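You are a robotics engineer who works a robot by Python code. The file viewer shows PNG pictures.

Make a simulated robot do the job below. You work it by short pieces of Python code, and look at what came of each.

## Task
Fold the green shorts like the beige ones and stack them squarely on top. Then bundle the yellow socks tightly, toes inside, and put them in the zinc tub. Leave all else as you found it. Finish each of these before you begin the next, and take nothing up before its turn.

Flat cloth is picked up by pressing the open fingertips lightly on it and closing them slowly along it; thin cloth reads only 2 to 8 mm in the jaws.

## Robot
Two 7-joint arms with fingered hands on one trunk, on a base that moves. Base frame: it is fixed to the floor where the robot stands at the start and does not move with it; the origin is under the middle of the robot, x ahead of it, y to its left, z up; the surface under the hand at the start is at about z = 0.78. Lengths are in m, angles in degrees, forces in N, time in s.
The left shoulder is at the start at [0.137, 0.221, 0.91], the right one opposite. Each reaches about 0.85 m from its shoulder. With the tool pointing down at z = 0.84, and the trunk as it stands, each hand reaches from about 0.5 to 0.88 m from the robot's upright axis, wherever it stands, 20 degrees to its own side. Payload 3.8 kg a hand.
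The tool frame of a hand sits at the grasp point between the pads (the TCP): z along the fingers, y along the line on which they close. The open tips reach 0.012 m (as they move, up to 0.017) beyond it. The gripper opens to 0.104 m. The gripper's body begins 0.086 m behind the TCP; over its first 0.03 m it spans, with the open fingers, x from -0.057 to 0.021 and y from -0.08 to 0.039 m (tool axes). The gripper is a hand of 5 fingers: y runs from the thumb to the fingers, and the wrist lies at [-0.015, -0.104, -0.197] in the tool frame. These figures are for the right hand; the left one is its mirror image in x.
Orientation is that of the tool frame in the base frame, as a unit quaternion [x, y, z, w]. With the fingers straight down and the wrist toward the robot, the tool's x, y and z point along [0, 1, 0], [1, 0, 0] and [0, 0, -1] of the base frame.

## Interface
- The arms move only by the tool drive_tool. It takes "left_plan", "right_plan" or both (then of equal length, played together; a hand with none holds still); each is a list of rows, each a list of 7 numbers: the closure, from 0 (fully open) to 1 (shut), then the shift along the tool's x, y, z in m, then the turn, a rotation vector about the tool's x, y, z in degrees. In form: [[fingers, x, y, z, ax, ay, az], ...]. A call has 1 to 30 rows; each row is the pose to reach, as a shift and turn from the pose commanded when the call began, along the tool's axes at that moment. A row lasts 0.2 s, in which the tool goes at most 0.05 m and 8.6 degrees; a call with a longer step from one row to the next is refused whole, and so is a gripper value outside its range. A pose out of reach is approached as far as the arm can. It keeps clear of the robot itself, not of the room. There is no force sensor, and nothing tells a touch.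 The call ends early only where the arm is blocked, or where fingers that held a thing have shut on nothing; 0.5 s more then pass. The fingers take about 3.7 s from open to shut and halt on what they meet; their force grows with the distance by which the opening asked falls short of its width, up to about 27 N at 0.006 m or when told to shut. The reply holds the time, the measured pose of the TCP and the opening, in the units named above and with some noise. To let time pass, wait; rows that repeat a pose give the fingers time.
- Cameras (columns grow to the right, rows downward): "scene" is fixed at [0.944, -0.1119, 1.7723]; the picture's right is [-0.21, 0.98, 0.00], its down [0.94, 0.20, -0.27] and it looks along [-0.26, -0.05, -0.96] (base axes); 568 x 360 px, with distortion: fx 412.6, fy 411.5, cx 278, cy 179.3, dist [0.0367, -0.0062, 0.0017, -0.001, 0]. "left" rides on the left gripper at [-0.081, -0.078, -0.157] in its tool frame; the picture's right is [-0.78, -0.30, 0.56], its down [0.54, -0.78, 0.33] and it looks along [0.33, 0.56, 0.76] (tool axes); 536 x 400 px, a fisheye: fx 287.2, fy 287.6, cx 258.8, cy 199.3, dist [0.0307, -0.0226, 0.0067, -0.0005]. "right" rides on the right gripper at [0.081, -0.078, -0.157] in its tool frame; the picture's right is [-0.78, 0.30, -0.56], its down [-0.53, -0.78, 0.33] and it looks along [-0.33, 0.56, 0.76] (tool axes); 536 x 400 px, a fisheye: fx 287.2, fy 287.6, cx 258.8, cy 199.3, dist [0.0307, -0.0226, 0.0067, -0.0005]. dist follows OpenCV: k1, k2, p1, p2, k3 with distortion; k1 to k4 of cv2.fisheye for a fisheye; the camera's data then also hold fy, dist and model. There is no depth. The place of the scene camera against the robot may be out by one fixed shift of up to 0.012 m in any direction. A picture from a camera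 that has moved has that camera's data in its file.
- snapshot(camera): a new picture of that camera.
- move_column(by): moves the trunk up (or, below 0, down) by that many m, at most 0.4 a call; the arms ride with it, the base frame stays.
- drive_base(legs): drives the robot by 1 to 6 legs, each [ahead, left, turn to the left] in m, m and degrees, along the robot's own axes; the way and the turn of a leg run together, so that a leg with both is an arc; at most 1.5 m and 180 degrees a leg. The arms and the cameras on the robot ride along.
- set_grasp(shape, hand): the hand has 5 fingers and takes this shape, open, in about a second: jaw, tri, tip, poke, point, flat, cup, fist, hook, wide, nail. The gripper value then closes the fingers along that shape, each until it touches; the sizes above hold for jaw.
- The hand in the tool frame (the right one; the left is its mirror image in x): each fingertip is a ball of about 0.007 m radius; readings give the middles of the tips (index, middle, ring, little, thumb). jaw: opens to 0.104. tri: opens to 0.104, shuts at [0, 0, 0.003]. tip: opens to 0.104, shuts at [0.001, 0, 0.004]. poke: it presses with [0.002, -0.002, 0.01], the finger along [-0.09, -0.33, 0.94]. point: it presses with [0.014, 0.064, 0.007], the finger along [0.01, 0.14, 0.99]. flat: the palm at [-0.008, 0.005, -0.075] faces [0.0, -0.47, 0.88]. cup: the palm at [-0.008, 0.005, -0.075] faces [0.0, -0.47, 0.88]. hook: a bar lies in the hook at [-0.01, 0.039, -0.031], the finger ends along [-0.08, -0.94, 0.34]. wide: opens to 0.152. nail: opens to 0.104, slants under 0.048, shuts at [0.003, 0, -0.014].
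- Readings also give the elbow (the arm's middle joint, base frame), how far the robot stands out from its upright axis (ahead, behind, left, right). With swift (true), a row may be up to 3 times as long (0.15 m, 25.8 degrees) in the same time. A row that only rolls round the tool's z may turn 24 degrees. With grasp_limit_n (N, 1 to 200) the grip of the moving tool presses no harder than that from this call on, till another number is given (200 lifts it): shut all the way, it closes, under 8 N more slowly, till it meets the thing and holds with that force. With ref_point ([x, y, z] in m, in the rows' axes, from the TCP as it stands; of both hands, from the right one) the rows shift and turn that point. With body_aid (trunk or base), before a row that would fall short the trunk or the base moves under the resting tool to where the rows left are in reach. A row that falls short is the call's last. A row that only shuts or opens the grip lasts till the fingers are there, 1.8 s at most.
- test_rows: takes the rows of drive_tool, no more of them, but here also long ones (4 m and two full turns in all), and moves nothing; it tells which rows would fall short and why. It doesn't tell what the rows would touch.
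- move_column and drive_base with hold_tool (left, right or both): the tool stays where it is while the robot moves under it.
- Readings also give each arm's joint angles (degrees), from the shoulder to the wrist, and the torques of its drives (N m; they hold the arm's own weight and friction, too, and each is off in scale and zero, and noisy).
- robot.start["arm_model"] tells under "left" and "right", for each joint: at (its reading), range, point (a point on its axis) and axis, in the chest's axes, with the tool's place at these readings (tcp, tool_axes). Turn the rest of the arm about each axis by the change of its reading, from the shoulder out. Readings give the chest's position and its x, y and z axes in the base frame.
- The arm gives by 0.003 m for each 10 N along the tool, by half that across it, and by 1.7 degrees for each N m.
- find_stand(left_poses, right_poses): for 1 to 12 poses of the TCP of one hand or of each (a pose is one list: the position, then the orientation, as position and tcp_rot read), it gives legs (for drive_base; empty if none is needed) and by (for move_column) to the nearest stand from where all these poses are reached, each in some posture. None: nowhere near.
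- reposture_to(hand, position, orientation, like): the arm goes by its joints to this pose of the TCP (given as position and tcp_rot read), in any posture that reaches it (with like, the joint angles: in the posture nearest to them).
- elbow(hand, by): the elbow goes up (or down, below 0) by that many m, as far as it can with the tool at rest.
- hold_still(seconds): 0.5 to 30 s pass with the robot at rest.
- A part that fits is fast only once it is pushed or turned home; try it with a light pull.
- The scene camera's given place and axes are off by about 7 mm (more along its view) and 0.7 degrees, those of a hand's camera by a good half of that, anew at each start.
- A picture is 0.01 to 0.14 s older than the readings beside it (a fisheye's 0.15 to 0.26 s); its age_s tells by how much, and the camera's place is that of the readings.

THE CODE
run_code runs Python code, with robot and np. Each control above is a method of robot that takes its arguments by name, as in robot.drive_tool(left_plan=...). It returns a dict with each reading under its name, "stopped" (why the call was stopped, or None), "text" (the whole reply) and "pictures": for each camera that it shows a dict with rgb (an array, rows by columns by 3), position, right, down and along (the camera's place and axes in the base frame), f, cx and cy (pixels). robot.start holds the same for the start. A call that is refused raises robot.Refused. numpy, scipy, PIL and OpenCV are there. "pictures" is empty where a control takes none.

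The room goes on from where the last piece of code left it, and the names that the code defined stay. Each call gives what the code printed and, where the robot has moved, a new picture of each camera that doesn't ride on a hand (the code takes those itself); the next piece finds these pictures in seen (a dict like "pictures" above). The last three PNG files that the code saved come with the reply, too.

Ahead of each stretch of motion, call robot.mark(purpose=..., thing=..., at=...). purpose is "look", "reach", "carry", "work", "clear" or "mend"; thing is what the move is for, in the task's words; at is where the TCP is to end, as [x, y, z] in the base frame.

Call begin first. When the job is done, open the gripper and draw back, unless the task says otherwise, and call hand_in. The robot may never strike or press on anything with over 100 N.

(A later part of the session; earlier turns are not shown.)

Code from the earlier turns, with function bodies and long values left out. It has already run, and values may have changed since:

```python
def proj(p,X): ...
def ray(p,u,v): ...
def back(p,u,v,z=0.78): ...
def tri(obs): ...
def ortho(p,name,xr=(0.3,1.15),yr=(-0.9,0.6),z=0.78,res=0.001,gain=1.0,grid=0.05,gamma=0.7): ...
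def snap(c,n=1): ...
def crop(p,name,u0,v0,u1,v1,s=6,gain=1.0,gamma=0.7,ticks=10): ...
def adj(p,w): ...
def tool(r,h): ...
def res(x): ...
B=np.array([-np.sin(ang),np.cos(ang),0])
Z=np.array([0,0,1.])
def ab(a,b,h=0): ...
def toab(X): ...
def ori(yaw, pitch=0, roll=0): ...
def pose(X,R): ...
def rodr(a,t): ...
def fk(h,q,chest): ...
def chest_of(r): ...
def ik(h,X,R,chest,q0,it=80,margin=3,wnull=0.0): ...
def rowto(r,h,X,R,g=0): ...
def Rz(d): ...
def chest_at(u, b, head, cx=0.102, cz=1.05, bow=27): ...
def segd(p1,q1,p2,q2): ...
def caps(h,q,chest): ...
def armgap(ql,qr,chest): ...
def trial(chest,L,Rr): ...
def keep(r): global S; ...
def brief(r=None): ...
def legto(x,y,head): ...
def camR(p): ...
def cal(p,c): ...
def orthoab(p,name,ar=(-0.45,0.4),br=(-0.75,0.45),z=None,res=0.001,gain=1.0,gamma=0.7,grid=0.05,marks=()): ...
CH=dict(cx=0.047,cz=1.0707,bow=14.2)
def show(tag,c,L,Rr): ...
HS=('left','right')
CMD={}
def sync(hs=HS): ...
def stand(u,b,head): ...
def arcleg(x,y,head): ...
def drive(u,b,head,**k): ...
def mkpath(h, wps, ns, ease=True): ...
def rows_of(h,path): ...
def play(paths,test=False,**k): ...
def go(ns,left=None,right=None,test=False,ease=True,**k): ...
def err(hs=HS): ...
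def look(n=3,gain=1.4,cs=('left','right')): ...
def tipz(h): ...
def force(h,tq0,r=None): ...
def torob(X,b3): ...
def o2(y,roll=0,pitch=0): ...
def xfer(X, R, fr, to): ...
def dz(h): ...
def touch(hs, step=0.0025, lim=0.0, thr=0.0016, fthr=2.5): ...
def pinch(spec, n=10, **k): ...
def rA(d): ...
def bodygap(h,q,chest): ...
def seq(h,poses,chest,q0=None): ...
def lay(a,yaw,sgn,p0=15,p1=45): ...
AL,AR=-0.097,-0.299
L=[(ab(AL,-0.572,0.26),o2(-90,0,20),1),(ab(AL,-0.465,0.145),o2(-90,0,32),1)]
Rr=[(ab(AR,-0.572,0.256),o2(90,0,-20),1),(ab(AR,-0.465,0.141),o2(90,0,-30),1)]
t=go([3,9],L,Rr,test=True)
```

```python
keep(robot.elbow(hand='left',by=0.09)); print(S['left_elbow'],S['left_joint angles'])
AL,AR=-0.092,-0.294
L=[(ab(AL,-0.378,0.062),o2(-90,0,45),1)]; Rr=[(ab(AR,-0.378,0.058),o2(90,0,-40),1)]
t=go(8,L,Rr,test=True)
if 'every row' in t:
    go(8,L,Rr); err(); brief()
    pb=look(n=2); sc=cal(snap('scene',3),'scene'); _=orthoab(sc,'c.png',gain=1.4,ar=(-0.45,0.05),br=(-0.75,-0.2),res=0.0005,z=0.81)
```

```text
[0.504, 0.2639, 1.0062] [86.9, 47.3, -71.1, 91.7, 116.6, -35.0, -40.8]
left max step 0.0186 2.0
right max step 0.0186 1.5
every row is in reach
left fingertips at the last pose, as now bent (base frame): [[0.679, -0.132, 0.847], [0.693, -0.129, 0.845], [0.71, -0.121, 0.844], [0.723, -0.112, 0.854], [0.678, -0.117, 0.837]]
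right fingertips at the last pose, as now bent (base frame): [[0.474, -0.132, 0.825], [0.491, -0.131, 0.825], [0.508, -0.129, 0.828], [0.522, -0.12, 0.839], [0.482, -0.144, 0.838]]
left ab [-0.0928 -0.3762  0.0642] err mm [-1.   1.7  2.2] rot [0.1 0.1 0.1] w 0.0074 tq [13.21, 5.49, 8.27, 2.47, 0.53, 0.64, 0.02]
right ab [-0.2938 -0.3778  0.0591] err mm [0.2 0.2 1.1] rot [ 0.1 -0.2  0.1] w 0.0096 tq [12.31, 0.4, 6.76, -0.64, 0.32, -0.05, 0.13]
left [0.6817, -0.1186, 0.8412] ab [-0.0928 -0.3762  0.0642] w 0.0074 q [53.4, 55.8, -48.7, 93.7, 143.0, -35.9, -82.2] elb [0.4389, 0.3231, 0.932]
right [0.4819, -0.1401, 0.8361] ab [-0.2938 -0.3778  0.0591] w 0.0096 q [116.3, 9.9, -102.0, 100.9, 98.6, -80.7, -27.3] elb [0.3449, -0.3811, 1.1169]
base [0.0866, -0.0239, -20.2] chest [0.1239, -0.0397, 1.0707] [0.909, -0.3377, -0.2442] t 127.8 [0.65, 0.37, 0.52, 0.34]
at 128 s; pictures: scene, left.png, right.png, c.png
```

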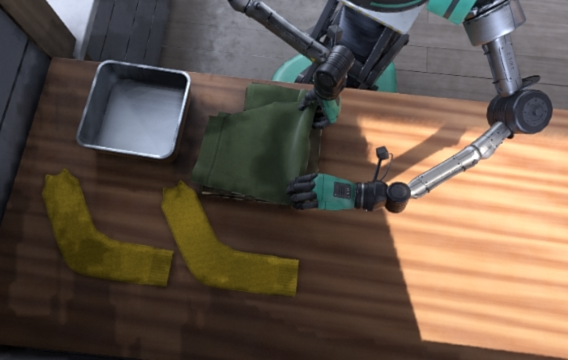

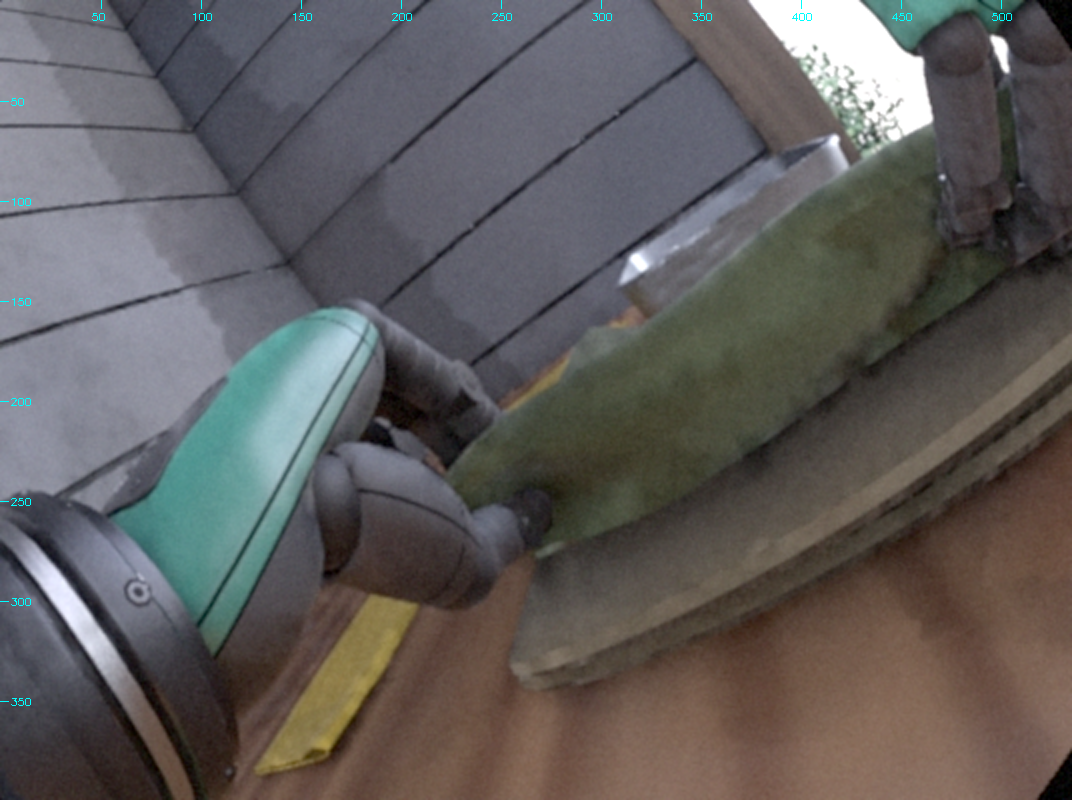

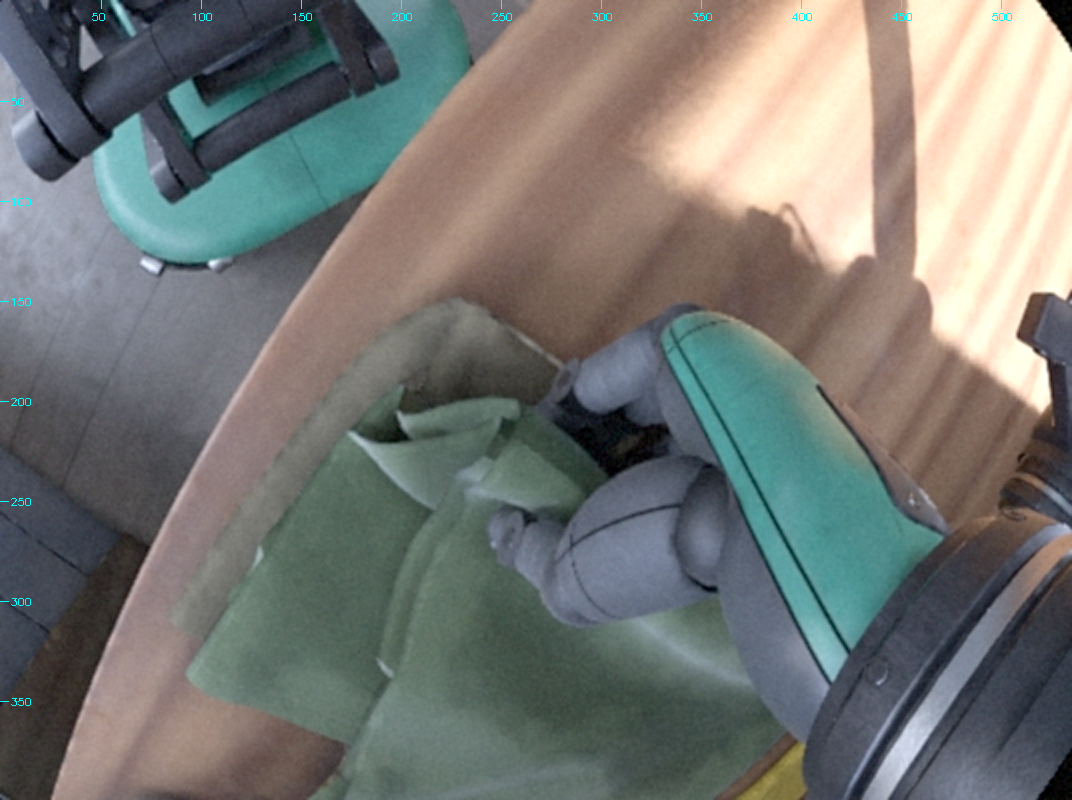

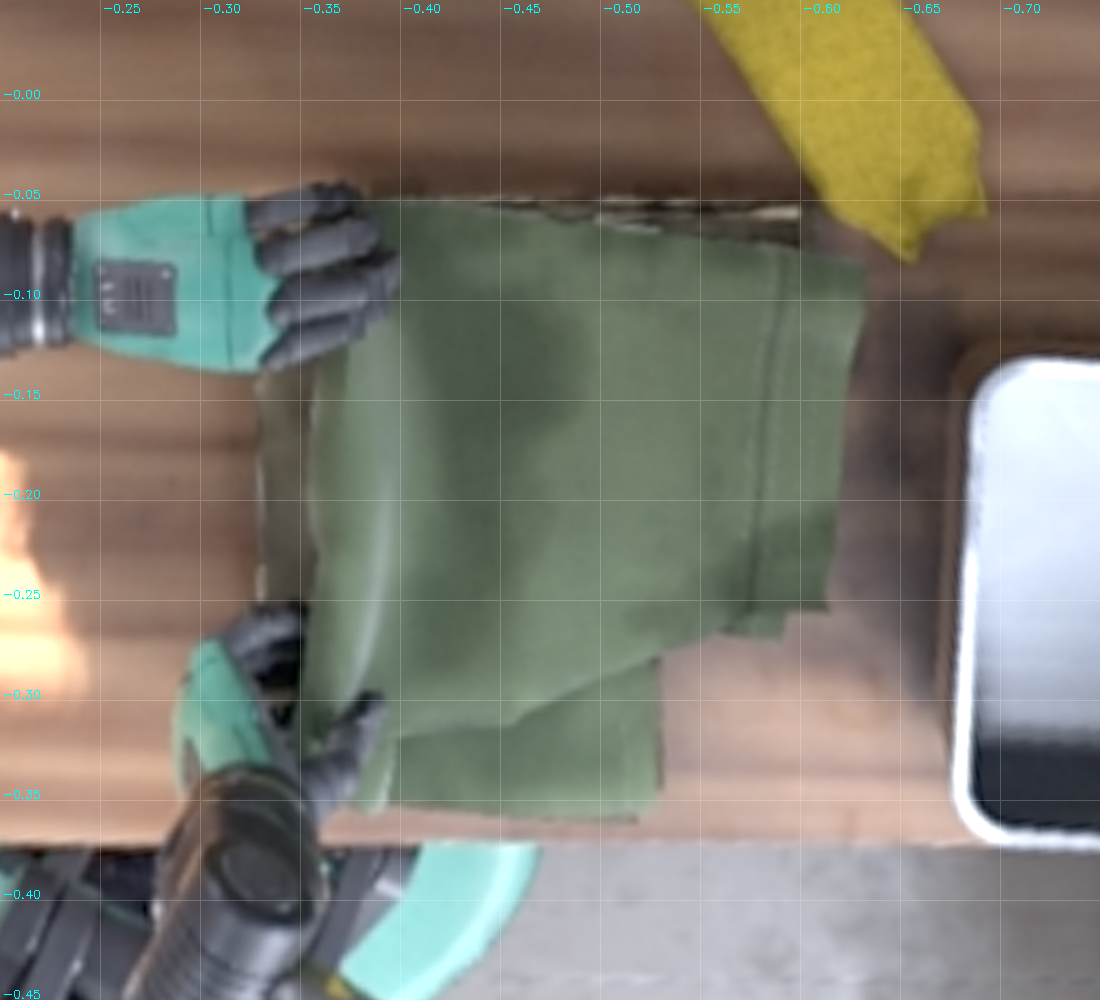

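```python
go(4,(ab(-0.095,-0.352,0.060),o2(-87,0,45),1),(ab(-0.296,-0.367,0.058),o2(93,0,-40),1)); err()
pb=look(n=2); sc=cal(snap('scene',3),'scene'); _=orthoab(sc,'c.png',gain=1.4,ar=(-0.45,0.05),br=(-0.75,-0.2),res=0.0005,z=0.81,marks=[(-0.058,-0.602),(-0.252,-0.602),(-0.066,-0.33),(-0.34,-0.332),(-0.355,-0.533)])
```

```text
left ab [-0.0963 -0.3501  0.0613] err mm [-1.5  1.8  1.3] rot [ 0.2  0.  -0. ] w 0.0074 tq [12.77, 7.5, 8.35, 2.97, 0.62, 0.62, 0.03]
right ab [-0.296  -0.3661  0.0589] err mm [-0.1  0.9  0.9] rot [ 0.1 -0.  -0. ] w 0.0093 tq [13.52, 1.39, 6.81, -1.35, 0.17, -0.16, -0.01]
at 130 s; pictures: scene, left.png, right.png, c.png
```

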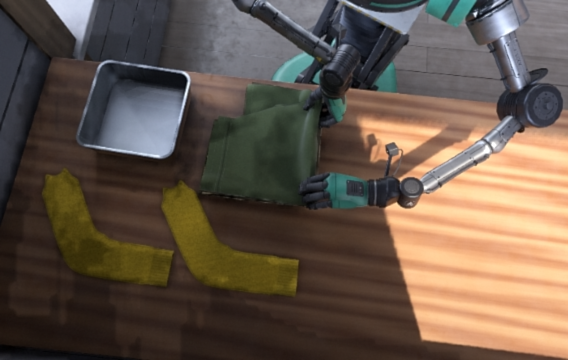

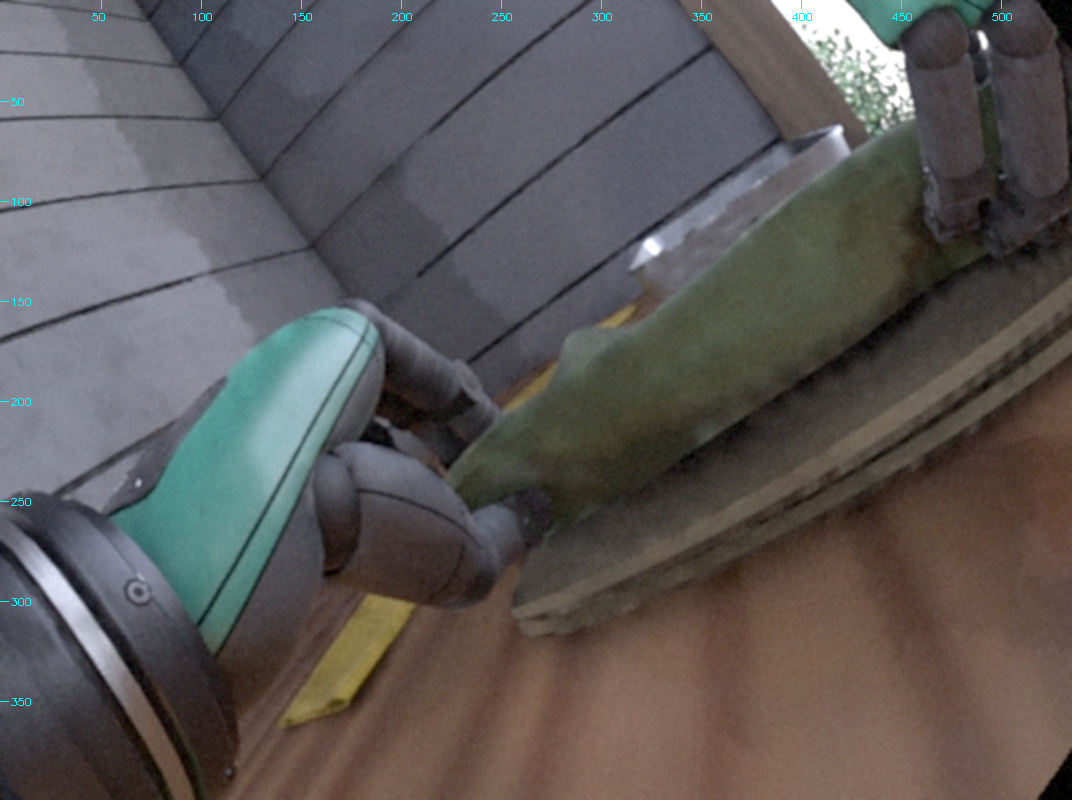

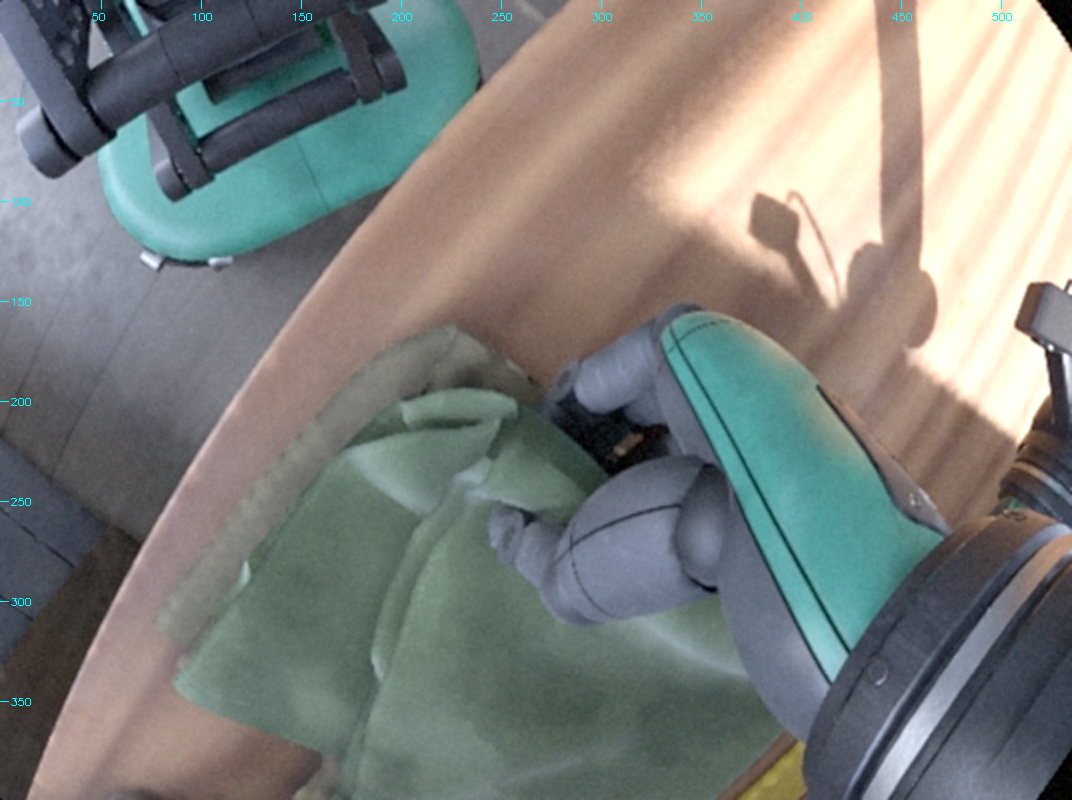

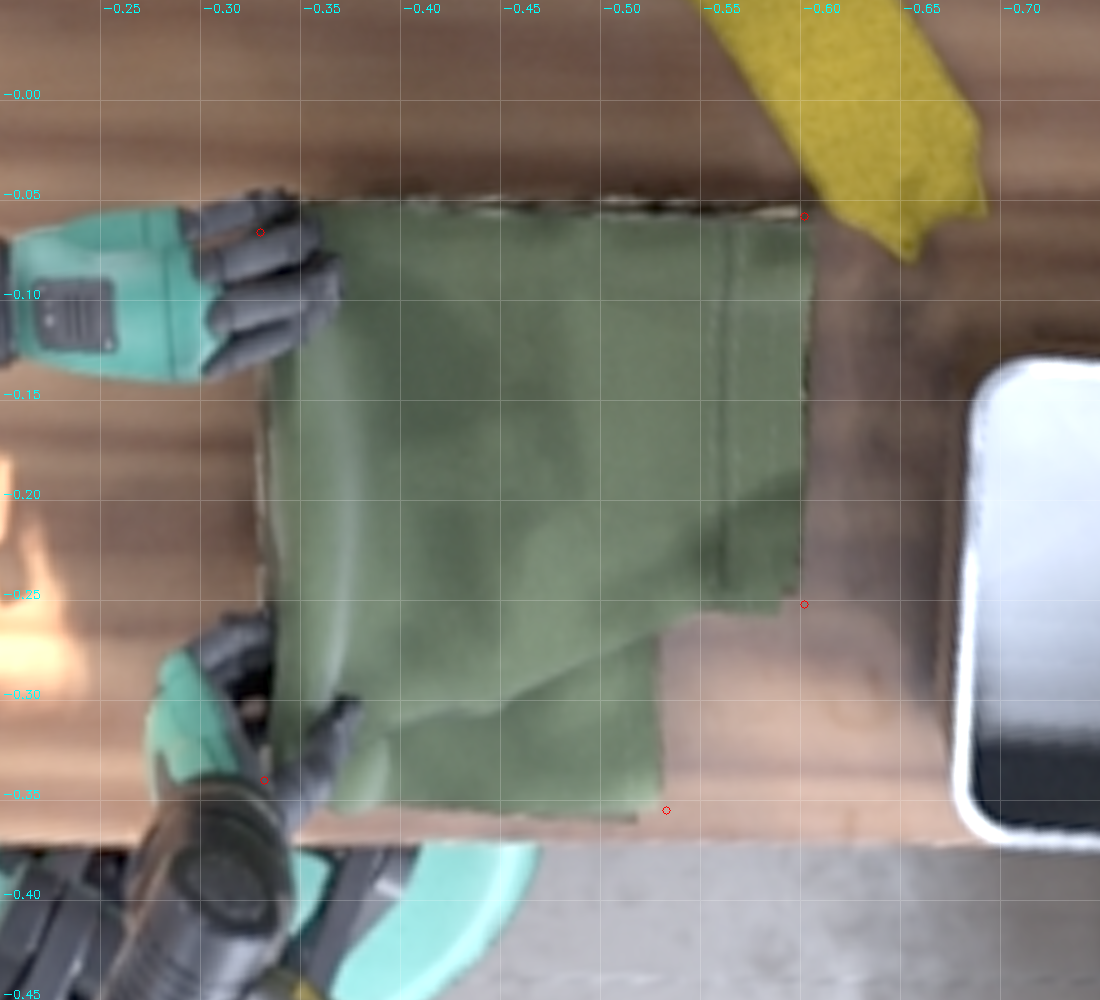

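```python
robot.mark(purpose='clear',thing='green shorts',at=list(ab(-0.296,-0.27,0.16)))
W={}
for h in HS:
    X,R=CMD[h]; z=R.apply([0,0,1])
    W[h]=[(X+0.003*Z,R,0.58),(X-0.065*z+0.003*Z,R,0.42),(X-0.11*z+0.03*Z+0.01*B,R,0.3)]
t=go([8,5,3],W['left'],W['right'],test=True,ease=False)
if 'every row' in t:
    go([8,5,3],W['left'],W['right'],ease=False); err(); brief()
    pb=look(n=2); sc=cal(snap('scene',3),'scene'); _=orthoab(sc,'c.png',gain=1.4,ar=(-0.45,0.05),br=(-0.75,-0.2),res=0.0005,z=0.81,marks=[(-0.058,-0.602),(-0.252,-0.602),(-0.066,-0.33),(-0.34,-0.332),(-0.355,-0.533)])
```

```text
left max step 0.0275 0.0
right max step 0.0277 0.0
every row is in reach
left fingertips at the last pose, as now bent (base frame): [[0.662, -0.02, 0.953], [0.675, -0.016, 0.951], [0.692, -0.008, 0.951], [0.705, 0.002, 0.96], [0.66, -0.005, 0.943]]
right fingertips at the last pose, as now bent (base frame): [[0.459, -0.042, 0.939], [0.475, -0.04, 0.939], [0.492, -0.037, 0.942], [0.506, -0.027, 0.953], [0.467, -0.053, 0.952]]
left ab [-0.0993 -0.2631  0.1695] err mm [-0.4  1.2  1.7] rot [ 0.1 -0.1 -0.1] w 0.0719 tq [10.14, 8.7, 7.97, 2.58, 0.97, 0.38, 0.01]
right ab [-0.3005 -0.2858  0.1726] err mm [-0.8  0.5  0.3] rot [ 0.3  0.  -0. ] w 0.071 tq [12.96, 3.63, 6.93, -2.32, -0.11, -0.14, -0.03]
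left [0.664, -0.0067, 0.9465] ab [-0.0993 -0.2631  0.1695] w 0.0719 q [26.3, 70.8, -8.9, 107.5, 141.6, -44.6, -68.3] elb [0.3791, 0.3939, 0.9699]
right [0.4661, -0.0492, 0.9496] ab [-0.3005 -0.2858  0.1726] w 0.071 q [125.0, -3.9, -89.7, 90.2, 109.5, -91.3, -25.1] elb [0.3539, -0.3079, 1.1651]
base [0.0866, -0.0238, -20.2] chest [0.1241, -0.0395, 1.071] [0.9091, -0.3377, -0.244] t 135.7 [0.6, 0.37, 0.57, 0.34]
at 136 s; pictures: scene, left.png, right.png, c.png
```

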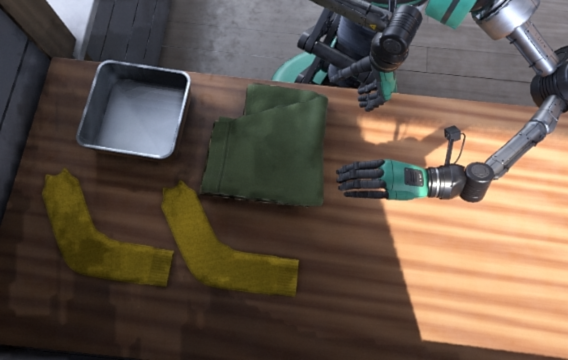

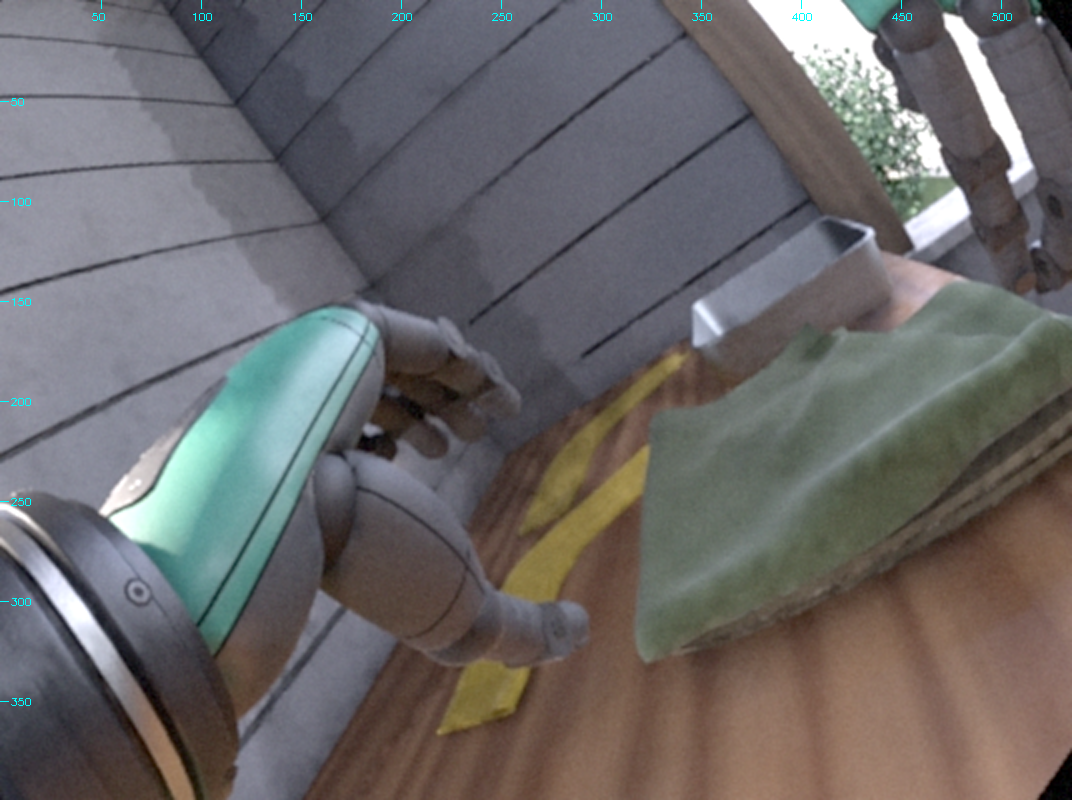

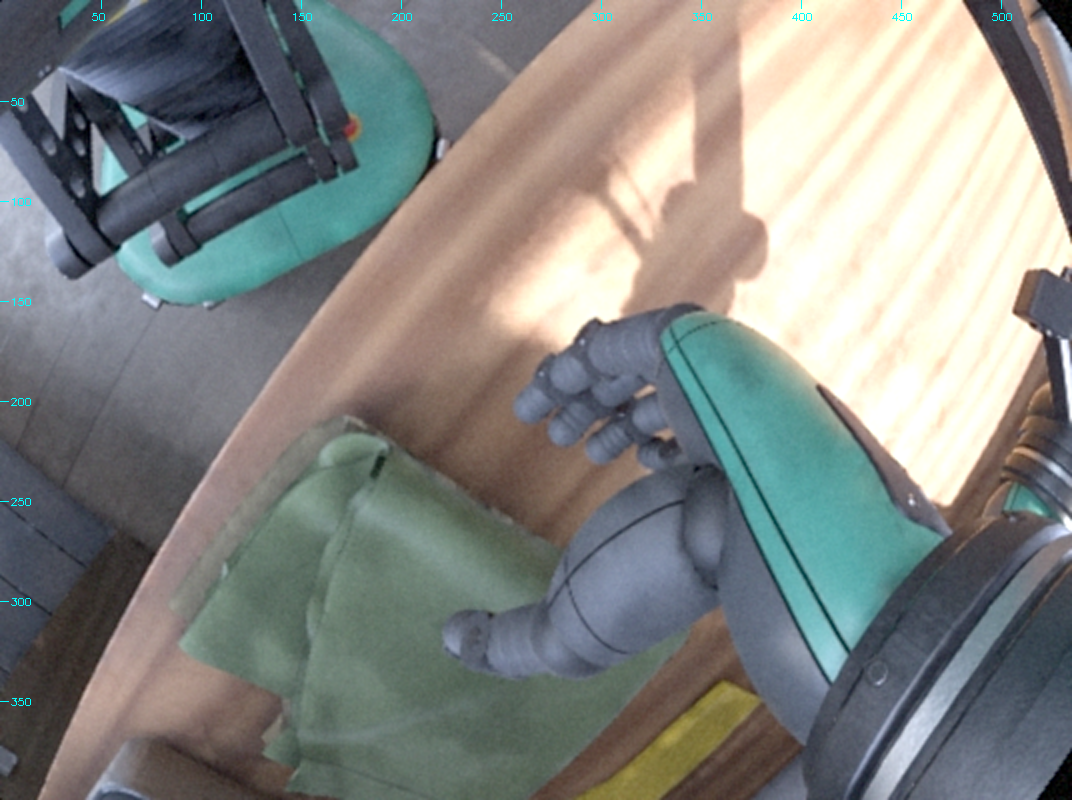

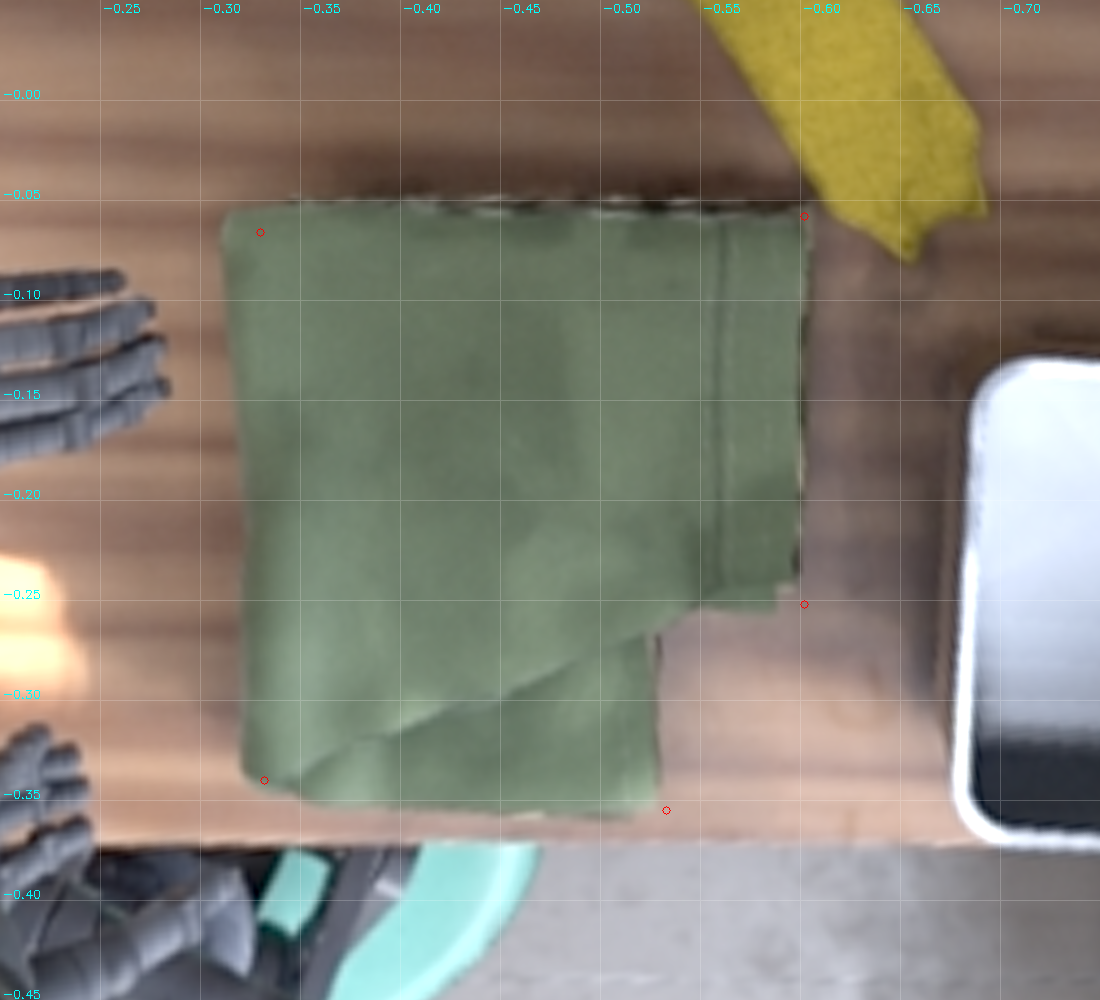

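```python
sc=cal(snap('scene',8),'scene'); SC1=sc
_=orthoab(sc,'a.png',gain=1.6,ar=(-0.42,0.3),br=(-1.12,-0.28),res=0.0006,z=0.779)
crop(pb['left'],'b.png',200,160,360,380,s=5,gain=1.6)
X,e=tri([(pb['right'],31,129),(sc,301,41)]); print('knee',torob(X,S['robot x, y, heading']),e)
for uv in[((347.5,152),(164,157)),((437,113),(106,62)),((410,109),(78,141))]:
    X,e=tri([(pb['left'],*uv[0]),(sc,*uv[1])]); print(toab(X),e)
```

```text
knee [ 0.147  -0.1334  0.6603] [0.0038515506479625864, 0.0038515506479624645]
[-0.14   -0.6868  0.1045] [0.02731702120164732, 0.02731702120164705]
[-0.4152 -0.9139  0.0095] [0.025463030882663804, 0.02546303088266376]
[-0.2598 -0.9014  0.0537] [0.11231658580450324, 0.11231658580450318]
at 136 s; pictures: a.png, b.png
```

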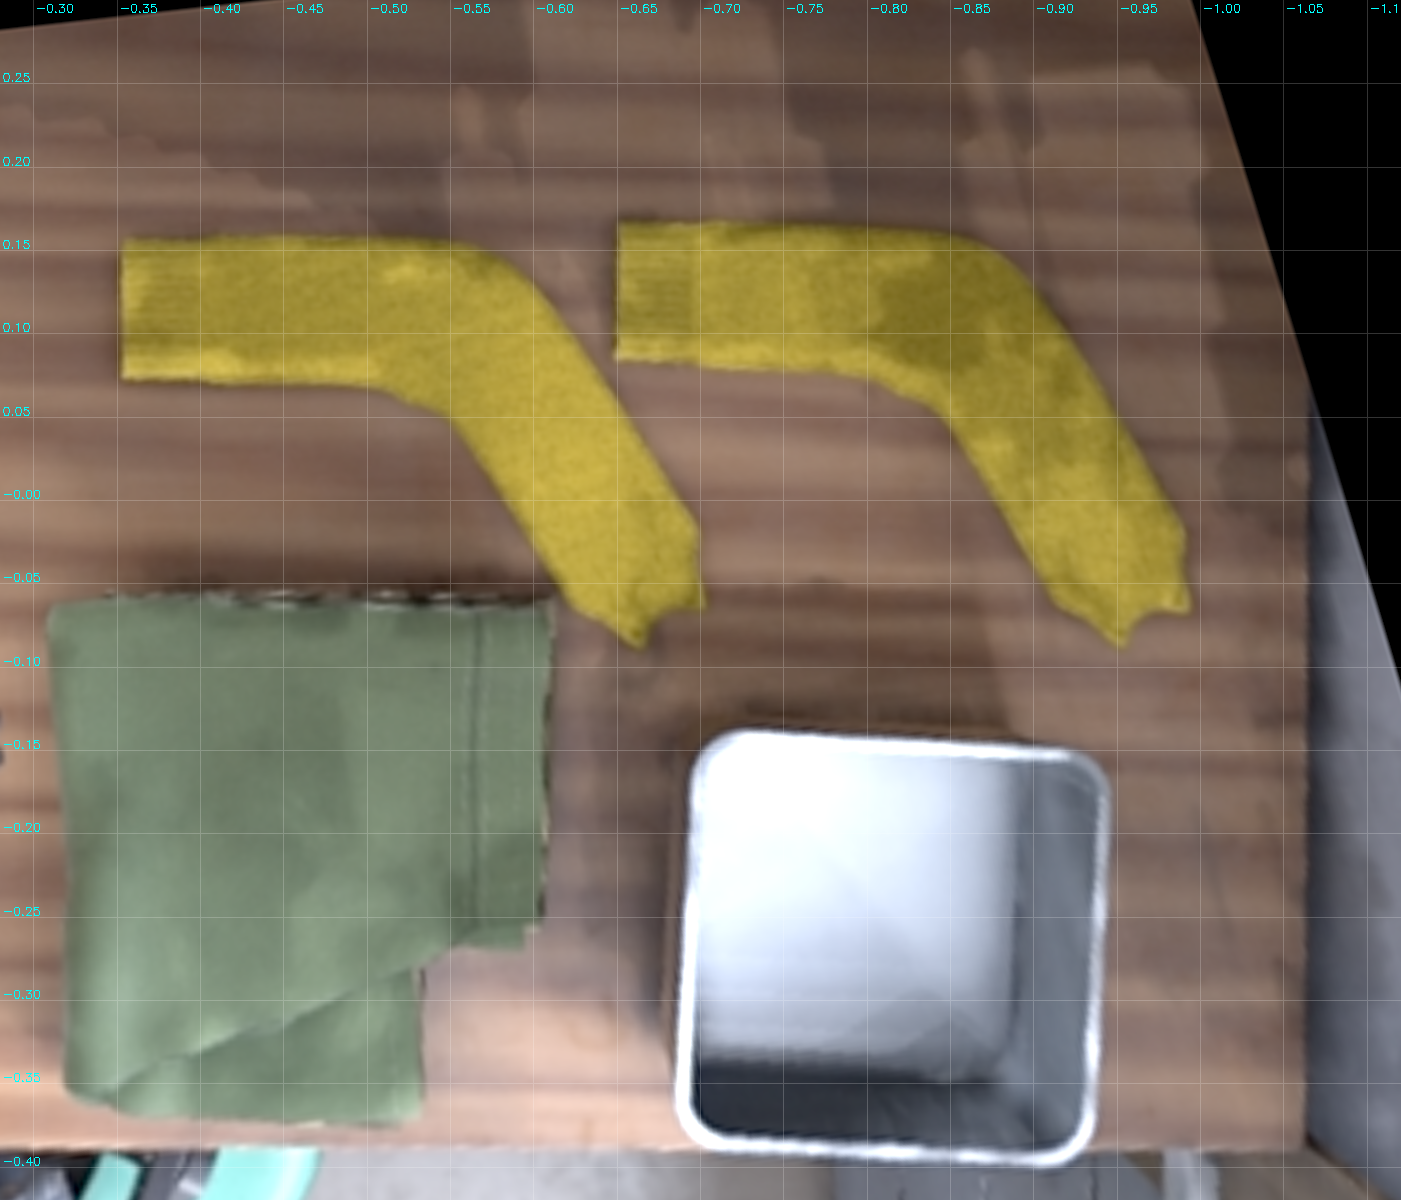

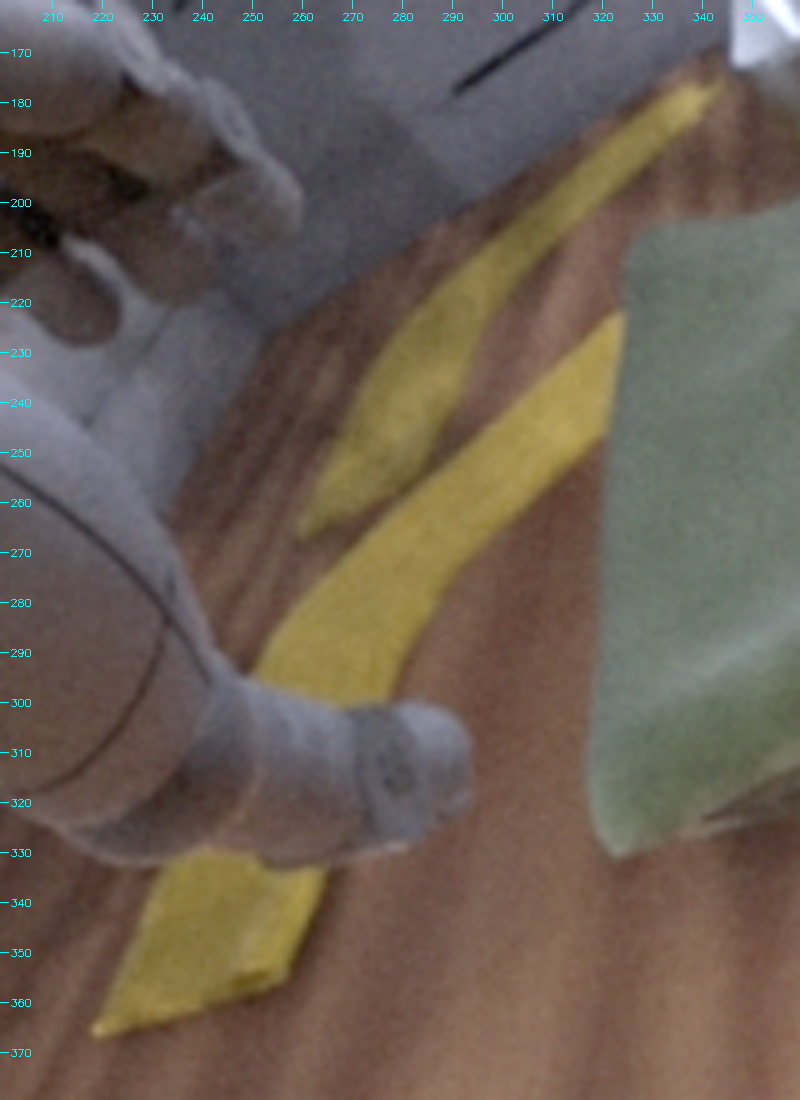

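```python
YW=70
def dv(y): return np.array([np.cos(np.radians(y)),np.sin(np.radians(y))])
def rep(tag,st,poses,h='right'):
    c=chest_at(*st,**CH); r=seq(h,poses,c)
    print(tag,st,'e',[round(x[1]*1e3) for x in r],'j4',[int(x[0][3]) for x in r],'j6',[int(x[0][5]) for x in r],'elb b',[round(toab(x[2][3])[1],2) for x in r],'h',[round(toab(x[2][3])[2],2) for x in r],'body %.2f'%min(bodygap(h,y[0],c) for y in r))
for st in[(0.11,-0.33,30),(0.11,-0.38,30),(0.11,-0.30,20),(0.09,-0.35,30)]:
    rep('pickA',st,[(ab(0.115,-0.395,0.013),o2(YW,0,2)),(ab(0.04,-0.53,0.2),o2(YW,0,10)),(ab(-0.02,-0.62,0.42),o2(YW,0,25)),(ab(-0.05,-0.55,0.46),o2(YW,0,25))])
for st in[(0.11,-0.60,30),(0.11,-0.55,30),(0.11,-0.58,40)]:
    rep('pickB',st,[(ab(0.125,-0.69,0.013),o2(YW,0,2)),(ab(0.07,-0.76,0.2),o2(YW,0,10)),(ab(0.0,-0.78,0.42),o2(YW,0,25))])
for st in[(0.0,-0.05,30),(0.0,0.0,20),(0.04,0.0,30),(-0.04,0.0,30),(0.04,0.05,15)]:
    rep('lay',st,[(ab(-0.24,-0.10,0.42),o2(YW,0,25)),(ab(-0.16,0.03,0.2),o2(YW,0,12)),(ab(-0.08,0.17,0.015),o2(YW,0,2))])
    rep('  flip foot',st,[(ab(-0.24,-0.10,0.015),o2(35,0,40)),(ab(-0.15,-0.04,0.05),o2(35,0,-50))])
    rep('  flip leg',st,[(ab(-0.08,0.0,0.015),o2(90,0,40)),(ab(-0.08,0.2,0.05),o2(90,0,-50))])
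```

```text
pickA (0.11, -0.33, 30) e [0, 0, 0, 0] j4 [62, 79, 56, 70] j6 [-61, -74, -111, -105] elb b [np.float64(-0.62), np.float64(-0.73), np.float64(-0.7), np.float64(-0.7)] h [np.float64(0.22), np.float64(0.3), np.float64(0.32), np.float64(0.32)] body 0.30
pickA (0.11, -0.38, 30) e [0, 0, 0, 0] j4 [62, 84, 67, 78] j6 [-60, -71, -103, -101] elb b [np.float64(-0.65), np.float64(-0.77), np.float64(-0.75), np.float64(-0.73)] h [np.float64(0.22), np.float64(0.29), np.float64(0.3), np.float64(0.31)] body 0.29
pickA (0.11, -0.3, 20) e [0, 0, 0, 0] j4 [48, 70, 45, 63] j6 [-66, -82, -111, -105] elb b [np.float64(-0.58), np.float64(-0.7), np.float64(-0.68), np.float64(-0.69)] h [np.float64(0.22), np.float64(0.27), np.float64(0.34), np.float64(0.33)] body 0.27
pickA (0.09, -0.35, 30) e [0, 0, 0, 0] j4 [53, 75, 54, 68] j6 [-63, -76, -111, -106] elb b [np.float64(-0.61), np.float64(-0.73), np.float64(-0.7), np.float64(-0.7)] h [np.float64(0.22), np.float64(0.29), np.float64(0.32), np.float64(0.32)] body 0.29
pickB (0.11, -0.6, 30) e [0, 0, 0] j4 [56, 74, 71] j6 [-63, -76, -96] elb b [np.float64(-0.89), np.float64(-0.97), np.float64(-0.96)] h [np.float64(0.22), np.float64(0.28), np.float64(0.3)] body 0.30
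pickB (0.11, -0.55, 30) e [0, 0, 0] j4 [53, 68, 63] j6 [-66, -80, -103] elb b [np.float64(-0.86), np.float64(-0.93), np.float64(-0.91)] h [np.float64(0.23), np.float64(0.29), np.float64(0.31)] body 0.30
pickB (0.11, -0.58, 40) e [0, 0, 0] j4 [63, 75, 69] j6 [-58, -72, -89] elb b [np.float64(-0.88), np.float64(-0.94), np.float64(-0.95)] h [np.float64(0.26), np.float64(0.32), np.float64(0.35)] body 0.31
lay (0.0, -0.05, 30) e [0, 0, 0] j4 [110, 111, 69] j6 [-75, -59, -54] elb b [np.float64(-0.45), np.float64(-0.38), np.float64(-0.21)] h [np.float64(0.31), np.float64(0.27), np.float64(0.2)] body 0.22
  flip foot (0.0, -0.05, 30) e [11, 0] j4 [140, 71] j6 [-47, -80] elb b [np.float64(-0.47), np.float64(-0.22)] h [np.float64(0.32), np.float64(0.37)] body 0.16
  flip leg (0.0, -0.05, 30) e [0, 56] j4 [69, 21] j6 [-58, -90] elb b [np.float64(-0.35), np.float64(0.01)] h [np.float64(0.16), np.float64(0.28)] body 0.14
lay (0.0, 0.0, 20) e [0, 0, 0] j4 [104, 105, 63] j6 [-78, -62, -55] elb b [np.float64(-0.42), np.float64(-0.36), np.float64(-0.19)] h [np.float64(0.3), np.float64(0.25), np.float64(0.2)] body 0.23
  flip foot (0.0, 0.0, 20) e [0, 0] j4 [138, 63] j6 [-37, -111] elb b [np.float64(-0.46), np.float64(-0.22)] h [np.float64(0.3), np.float64(0.22)] body 0.16
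  flip leg (0.0, 0.0, 20) e [0, 62] j4 [58, 6] j6 [-67, -87] elb b [np.float64(-0.3), np.float64(-0.01)] h [np.float64(0.15), np.float64(0.28)] body 0.09
lay (0.04, 0.0, 30) e [0, 0, 0] j4 [114, 122, 88] j6 [-76, -54, -52] elb b [np.float64(-0.43), np.float64(-0.38), np.float64(-0.23)] h [np.float64(0.31), np.float64(0.29), np.float64(0.21)] body 0.20
  flip foot (0.04, 0.0, 30) e [19, 51] j4 [140, 85] j6 [-36, 65] elb b [np.float64(-0.44), np.float64(-0.2)] h [np.float64(0.31), np.float64(0.43)] body 0.15
  flip leg (0.04, 0.0, 30) e [0, 11] j4 [81, 11] j6 [-55, -95] elb b [np.float64(-0.35), np.float64(0.05)] h [np.float64(0.19), np.float64(0.27)] body 0.13
lay (-0.04, 0.0, 30) e [0, 0, 0] j4 [100, 103, 64] j6 [-79, -60, -55] elb b [np.float64(-0.4), np.float64(-0.35), np.float64(-0.18)] h [np.float64(0.31), np.float64(0.27), np.float64(0.21)] body 0.26
  flip foot (-0.04, 0.0, 30) e [0, 36] j4 [134, 58] j6 [-34, 79] elb b [np.float64(-0.43), np.float64(-0.18)] h [np.float64(0.32), np.float64(0.36)] body 0.21
  flip leg (-0.04, 0.0, 30) e [0, 55] j4 [52, 6] j6 [-70, -88] elb b [np.float64(-0.28), np.float64(0.01)] h [np.float64(0.16), np.float64(0.27)] body 0.13
lay (0.04, 0.05, 15) e [0, 0, 0] j4 [106, 112, 77] j6 [-78, -62, -55] elb b [np.float64(-0.41), np.float64(-0.36), np.float64(-0.2)] h [np.float64(0.3), np.float64(0.26), np.float64(0.2)] body 0.20
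  flip foot (0.04, 0.05, 15) e [0, 0] j4 [139, 75] j6 [-30, -88] elb b [np.float64(-0.43), np.float64(-0.23)] h [np.float64(0.31), np.float64(0.33)] body 0.15
  flip leg (0.04, 0.05, 15) e [0, 43] j4 [66, 21] j6 [-67, -92] elb b [np.float64(-0.3), np.float64(0.05)] h [np.float64(0.15), np.float64(0.27)] body 0.11
at 136 s; pictures: none, as the robot has not moved
```

```python
robot.mark(purpose='reach',thing='yellow sock (left one), cuff',at=list(ab(0.104,-0.398,0.05)))
drive(0.10,-0.35,27); brief()
def rob(x,y,z,yaw=0,pitch=0):
    bx,by,bh=S['robot x, y, heading']; return Rz(bh)@np.array([x,y,z])+[bx,by,0],ori(bh+yaw,pitch)
YW=74
L=[(*rob(0.50,0.20,1.0,-50,25),0.15),(*rob(0.46,0.32,1.02,-40,12),0)]
Rr=[(ab(-0.10,-0.26,0.16),o2(105,0,-12),0.35),(ab(0.104,-0.398,0.055),o2(YW,0,2.5),0.42)]
t=go([8,8],L,Rr,test=True)
if 'every row' in t:
    go([8,8],L,Rr); err(); brief()
    pb=look(cs=('right',),gain=1.8); _=orthoab(pb['right'],'a.png',ar=(0.0,0.25),br=(-0.6,-0.28),res=0.0004,z=0.778,gain=1.8)
```

```text
left [0.4526, 0.317, 0.9468] ab [-0.2775  0.08    0.1698] w 0.0722 q [26.1, 70.9, -8.8, 107.6, 141.7, -44.6, -68.4] elb [-0.0391, 0.3379, 0.9699]
right [0.365, 0.135, 0.9492] ab [-0.3828 -0.0924  0.1722] w 0.0713 q [124.9, -3.9, -89.8, 90.2, 109.5, -91.3, -25.1] elb [0.5001, -0.1132, 1.1648]
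base [0.1131, -0.1508, 31.9] chest [0.1474, -0.1288, 1.071] [0.8248, 0.51, -0.2441] t 138.7 [0.6, 0.37, 0.57, 0.35]
left max step 0.0202 3.6
right max step 0.047 7.5
every row is in reach
left fingertips at the last pose, as now bent (base frame): [[0.377, 0.351, 1.025], [0.378, 0.368, 1.025], [0.381, 0.384, 1.029], [0.381, 0.4, 1.042], [0.292, 0.369, 1.007]]
right fingertips at the last pose, as now bent (base frame): [[0.881, -0.078, 0.83], [0.898, -0.081, 0.83], [0.914, -0.083, 0.835], [0.928, -0.085, 0.848], [0.871, -0.164, 0.828]]
left ab [-0.3903  0.1378  0.2427] err mm [ 0.1 -0.7 -0.3] rot [-0.3 -0.  -0. ] w 0.0992 tq [5.45, 7.04, 7.48, -1.86, 0.41, 0.93, 0.04]
right ab [ 0.1035 -0.3979  0.0554] err mm [-0.5  0.   0.4] rot [-0.3  0.   0.1] w 0.0598 tq [16.38, 1.69, 6.51, 0.08, 0.48, 0.38, 0.0]
left [0.3346, 0.3633, 1.0197] ab [-0.3903  0.1378  0.2427] w 0.0992 q [57.4, 108.5, -28.3, 118.5, 130.0, -52.4, -26.6] elb [-0.115, 0.2989, 1.1381]
right [0.8792, -0.1207, 0.8324] ab [ 0.1035 -0.3979  0.0554] w 0.0598 q [97.5, 53.2, -85.0, 52.5, 119.2, -63.2, -57.4] elb [0.5781, -0.377, 1.042]
base [0.1132, -0.1508, 31.9] chest [0.1471, -0.1291, 1.0714] [0.825, 0.51, -0.2433] t 142.9 [0.74, 0.37, 0.57, 0.53]
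at 143 s; pictures: scene, right.png, a.png
```

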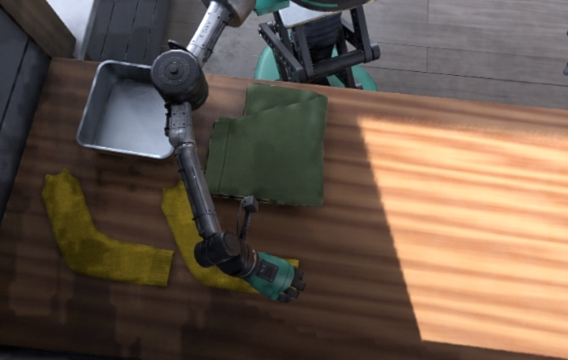

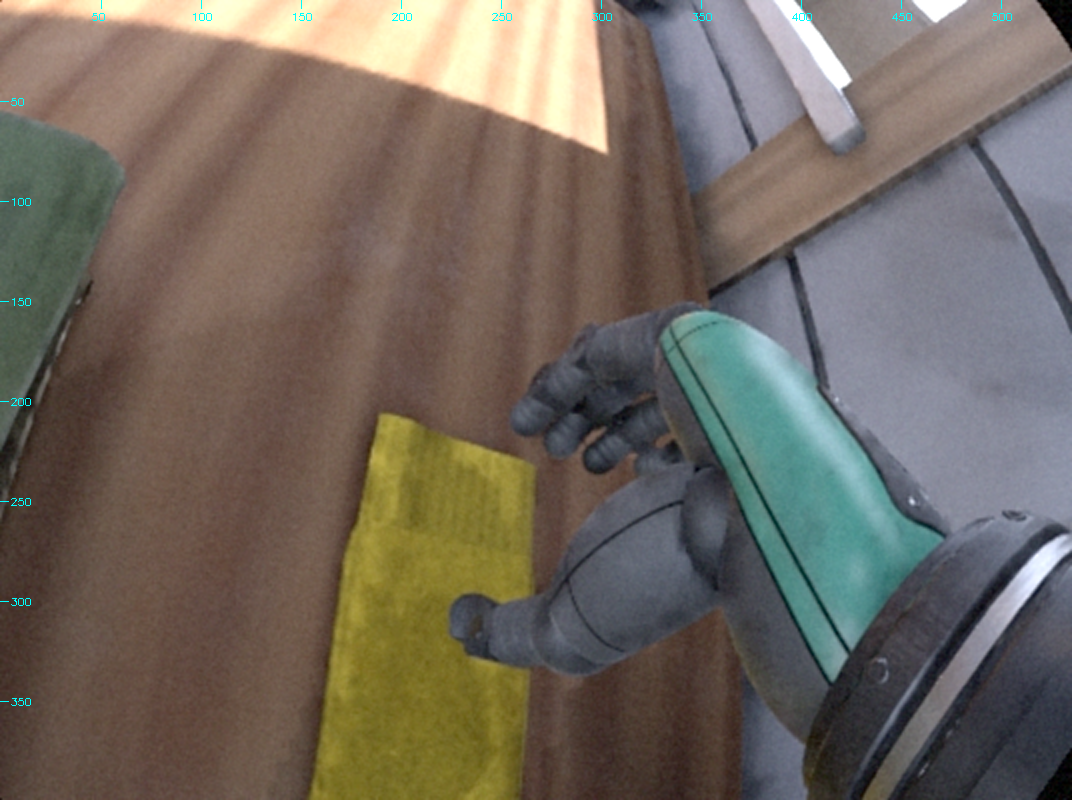

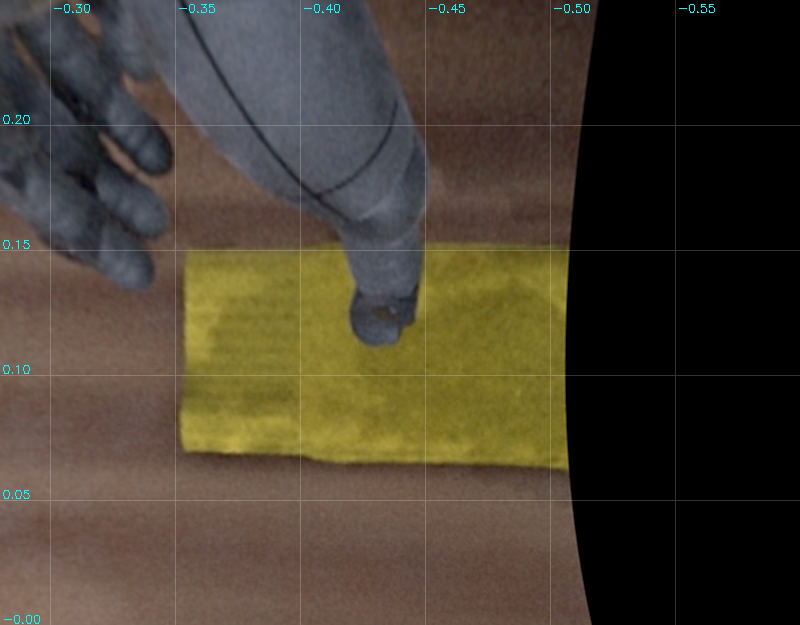

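```python
go(3,None,(ab(0.106,-0.402,0.0175),o2(YW,0,2.2),0.42)); err(['right'])
touch(['right'],lim=0.003,thr=0.0016,fthr=2.5)
print(S['right_fingertips'])
robot.mark(purpose='work',thing='yellow sock (pinch the cuff)',at=list(ab(0.10,-0.425,0.01)))
pinch({'right':-0.024},n=12); err(['right']); print(S['right_fingertips'])
pb=look(cs=('right',),gain=1.8)
```

```text
right ab [ 0.1057 -0.402   0.0178] err mm [-0.3 -0.   0.3] rot [-0.  -0.   0.1] w 0.0598 tq [16.89, 1.47, 6.59, 0.05, 0.43, 0.16, 0.01]
right cmd h 0.0150 meas 0.0163 give 1.0 [-0.3  0.   0.9] 0.0598
right cmd h 0.0125 meas 0.0145 give 1.7 [-1.3 -0.6  3.3] 0.0598
[[0.006, 0.0372, 0.0046], [-0.0117, 0.0376, 0.0037], [-0.0268, 0.0381, 0.0], [-0.0431, 0.0399, -0.012], [0.0001, -0.0385, 0.003]]
right ab [ 0.0988 -0.4253  0.0136] err mm [-0.5 -0.3  1.1] rot [-0.  -0.   0.1] w 0.0 tq [15.95, 2.21, 6.39, 0.51, 0.42, 0.29, 0.0]
[[0.0072, 0.0029, 0.0039], [-0.0107, 0.0053, 0.0042], [-0.0266, 0.002, 0.0008], [-0.0415, 0.004, -0.0125], [-0.0012, 0.0094, -0.0045]]
at 151 s; pictures: scene, right.png
```

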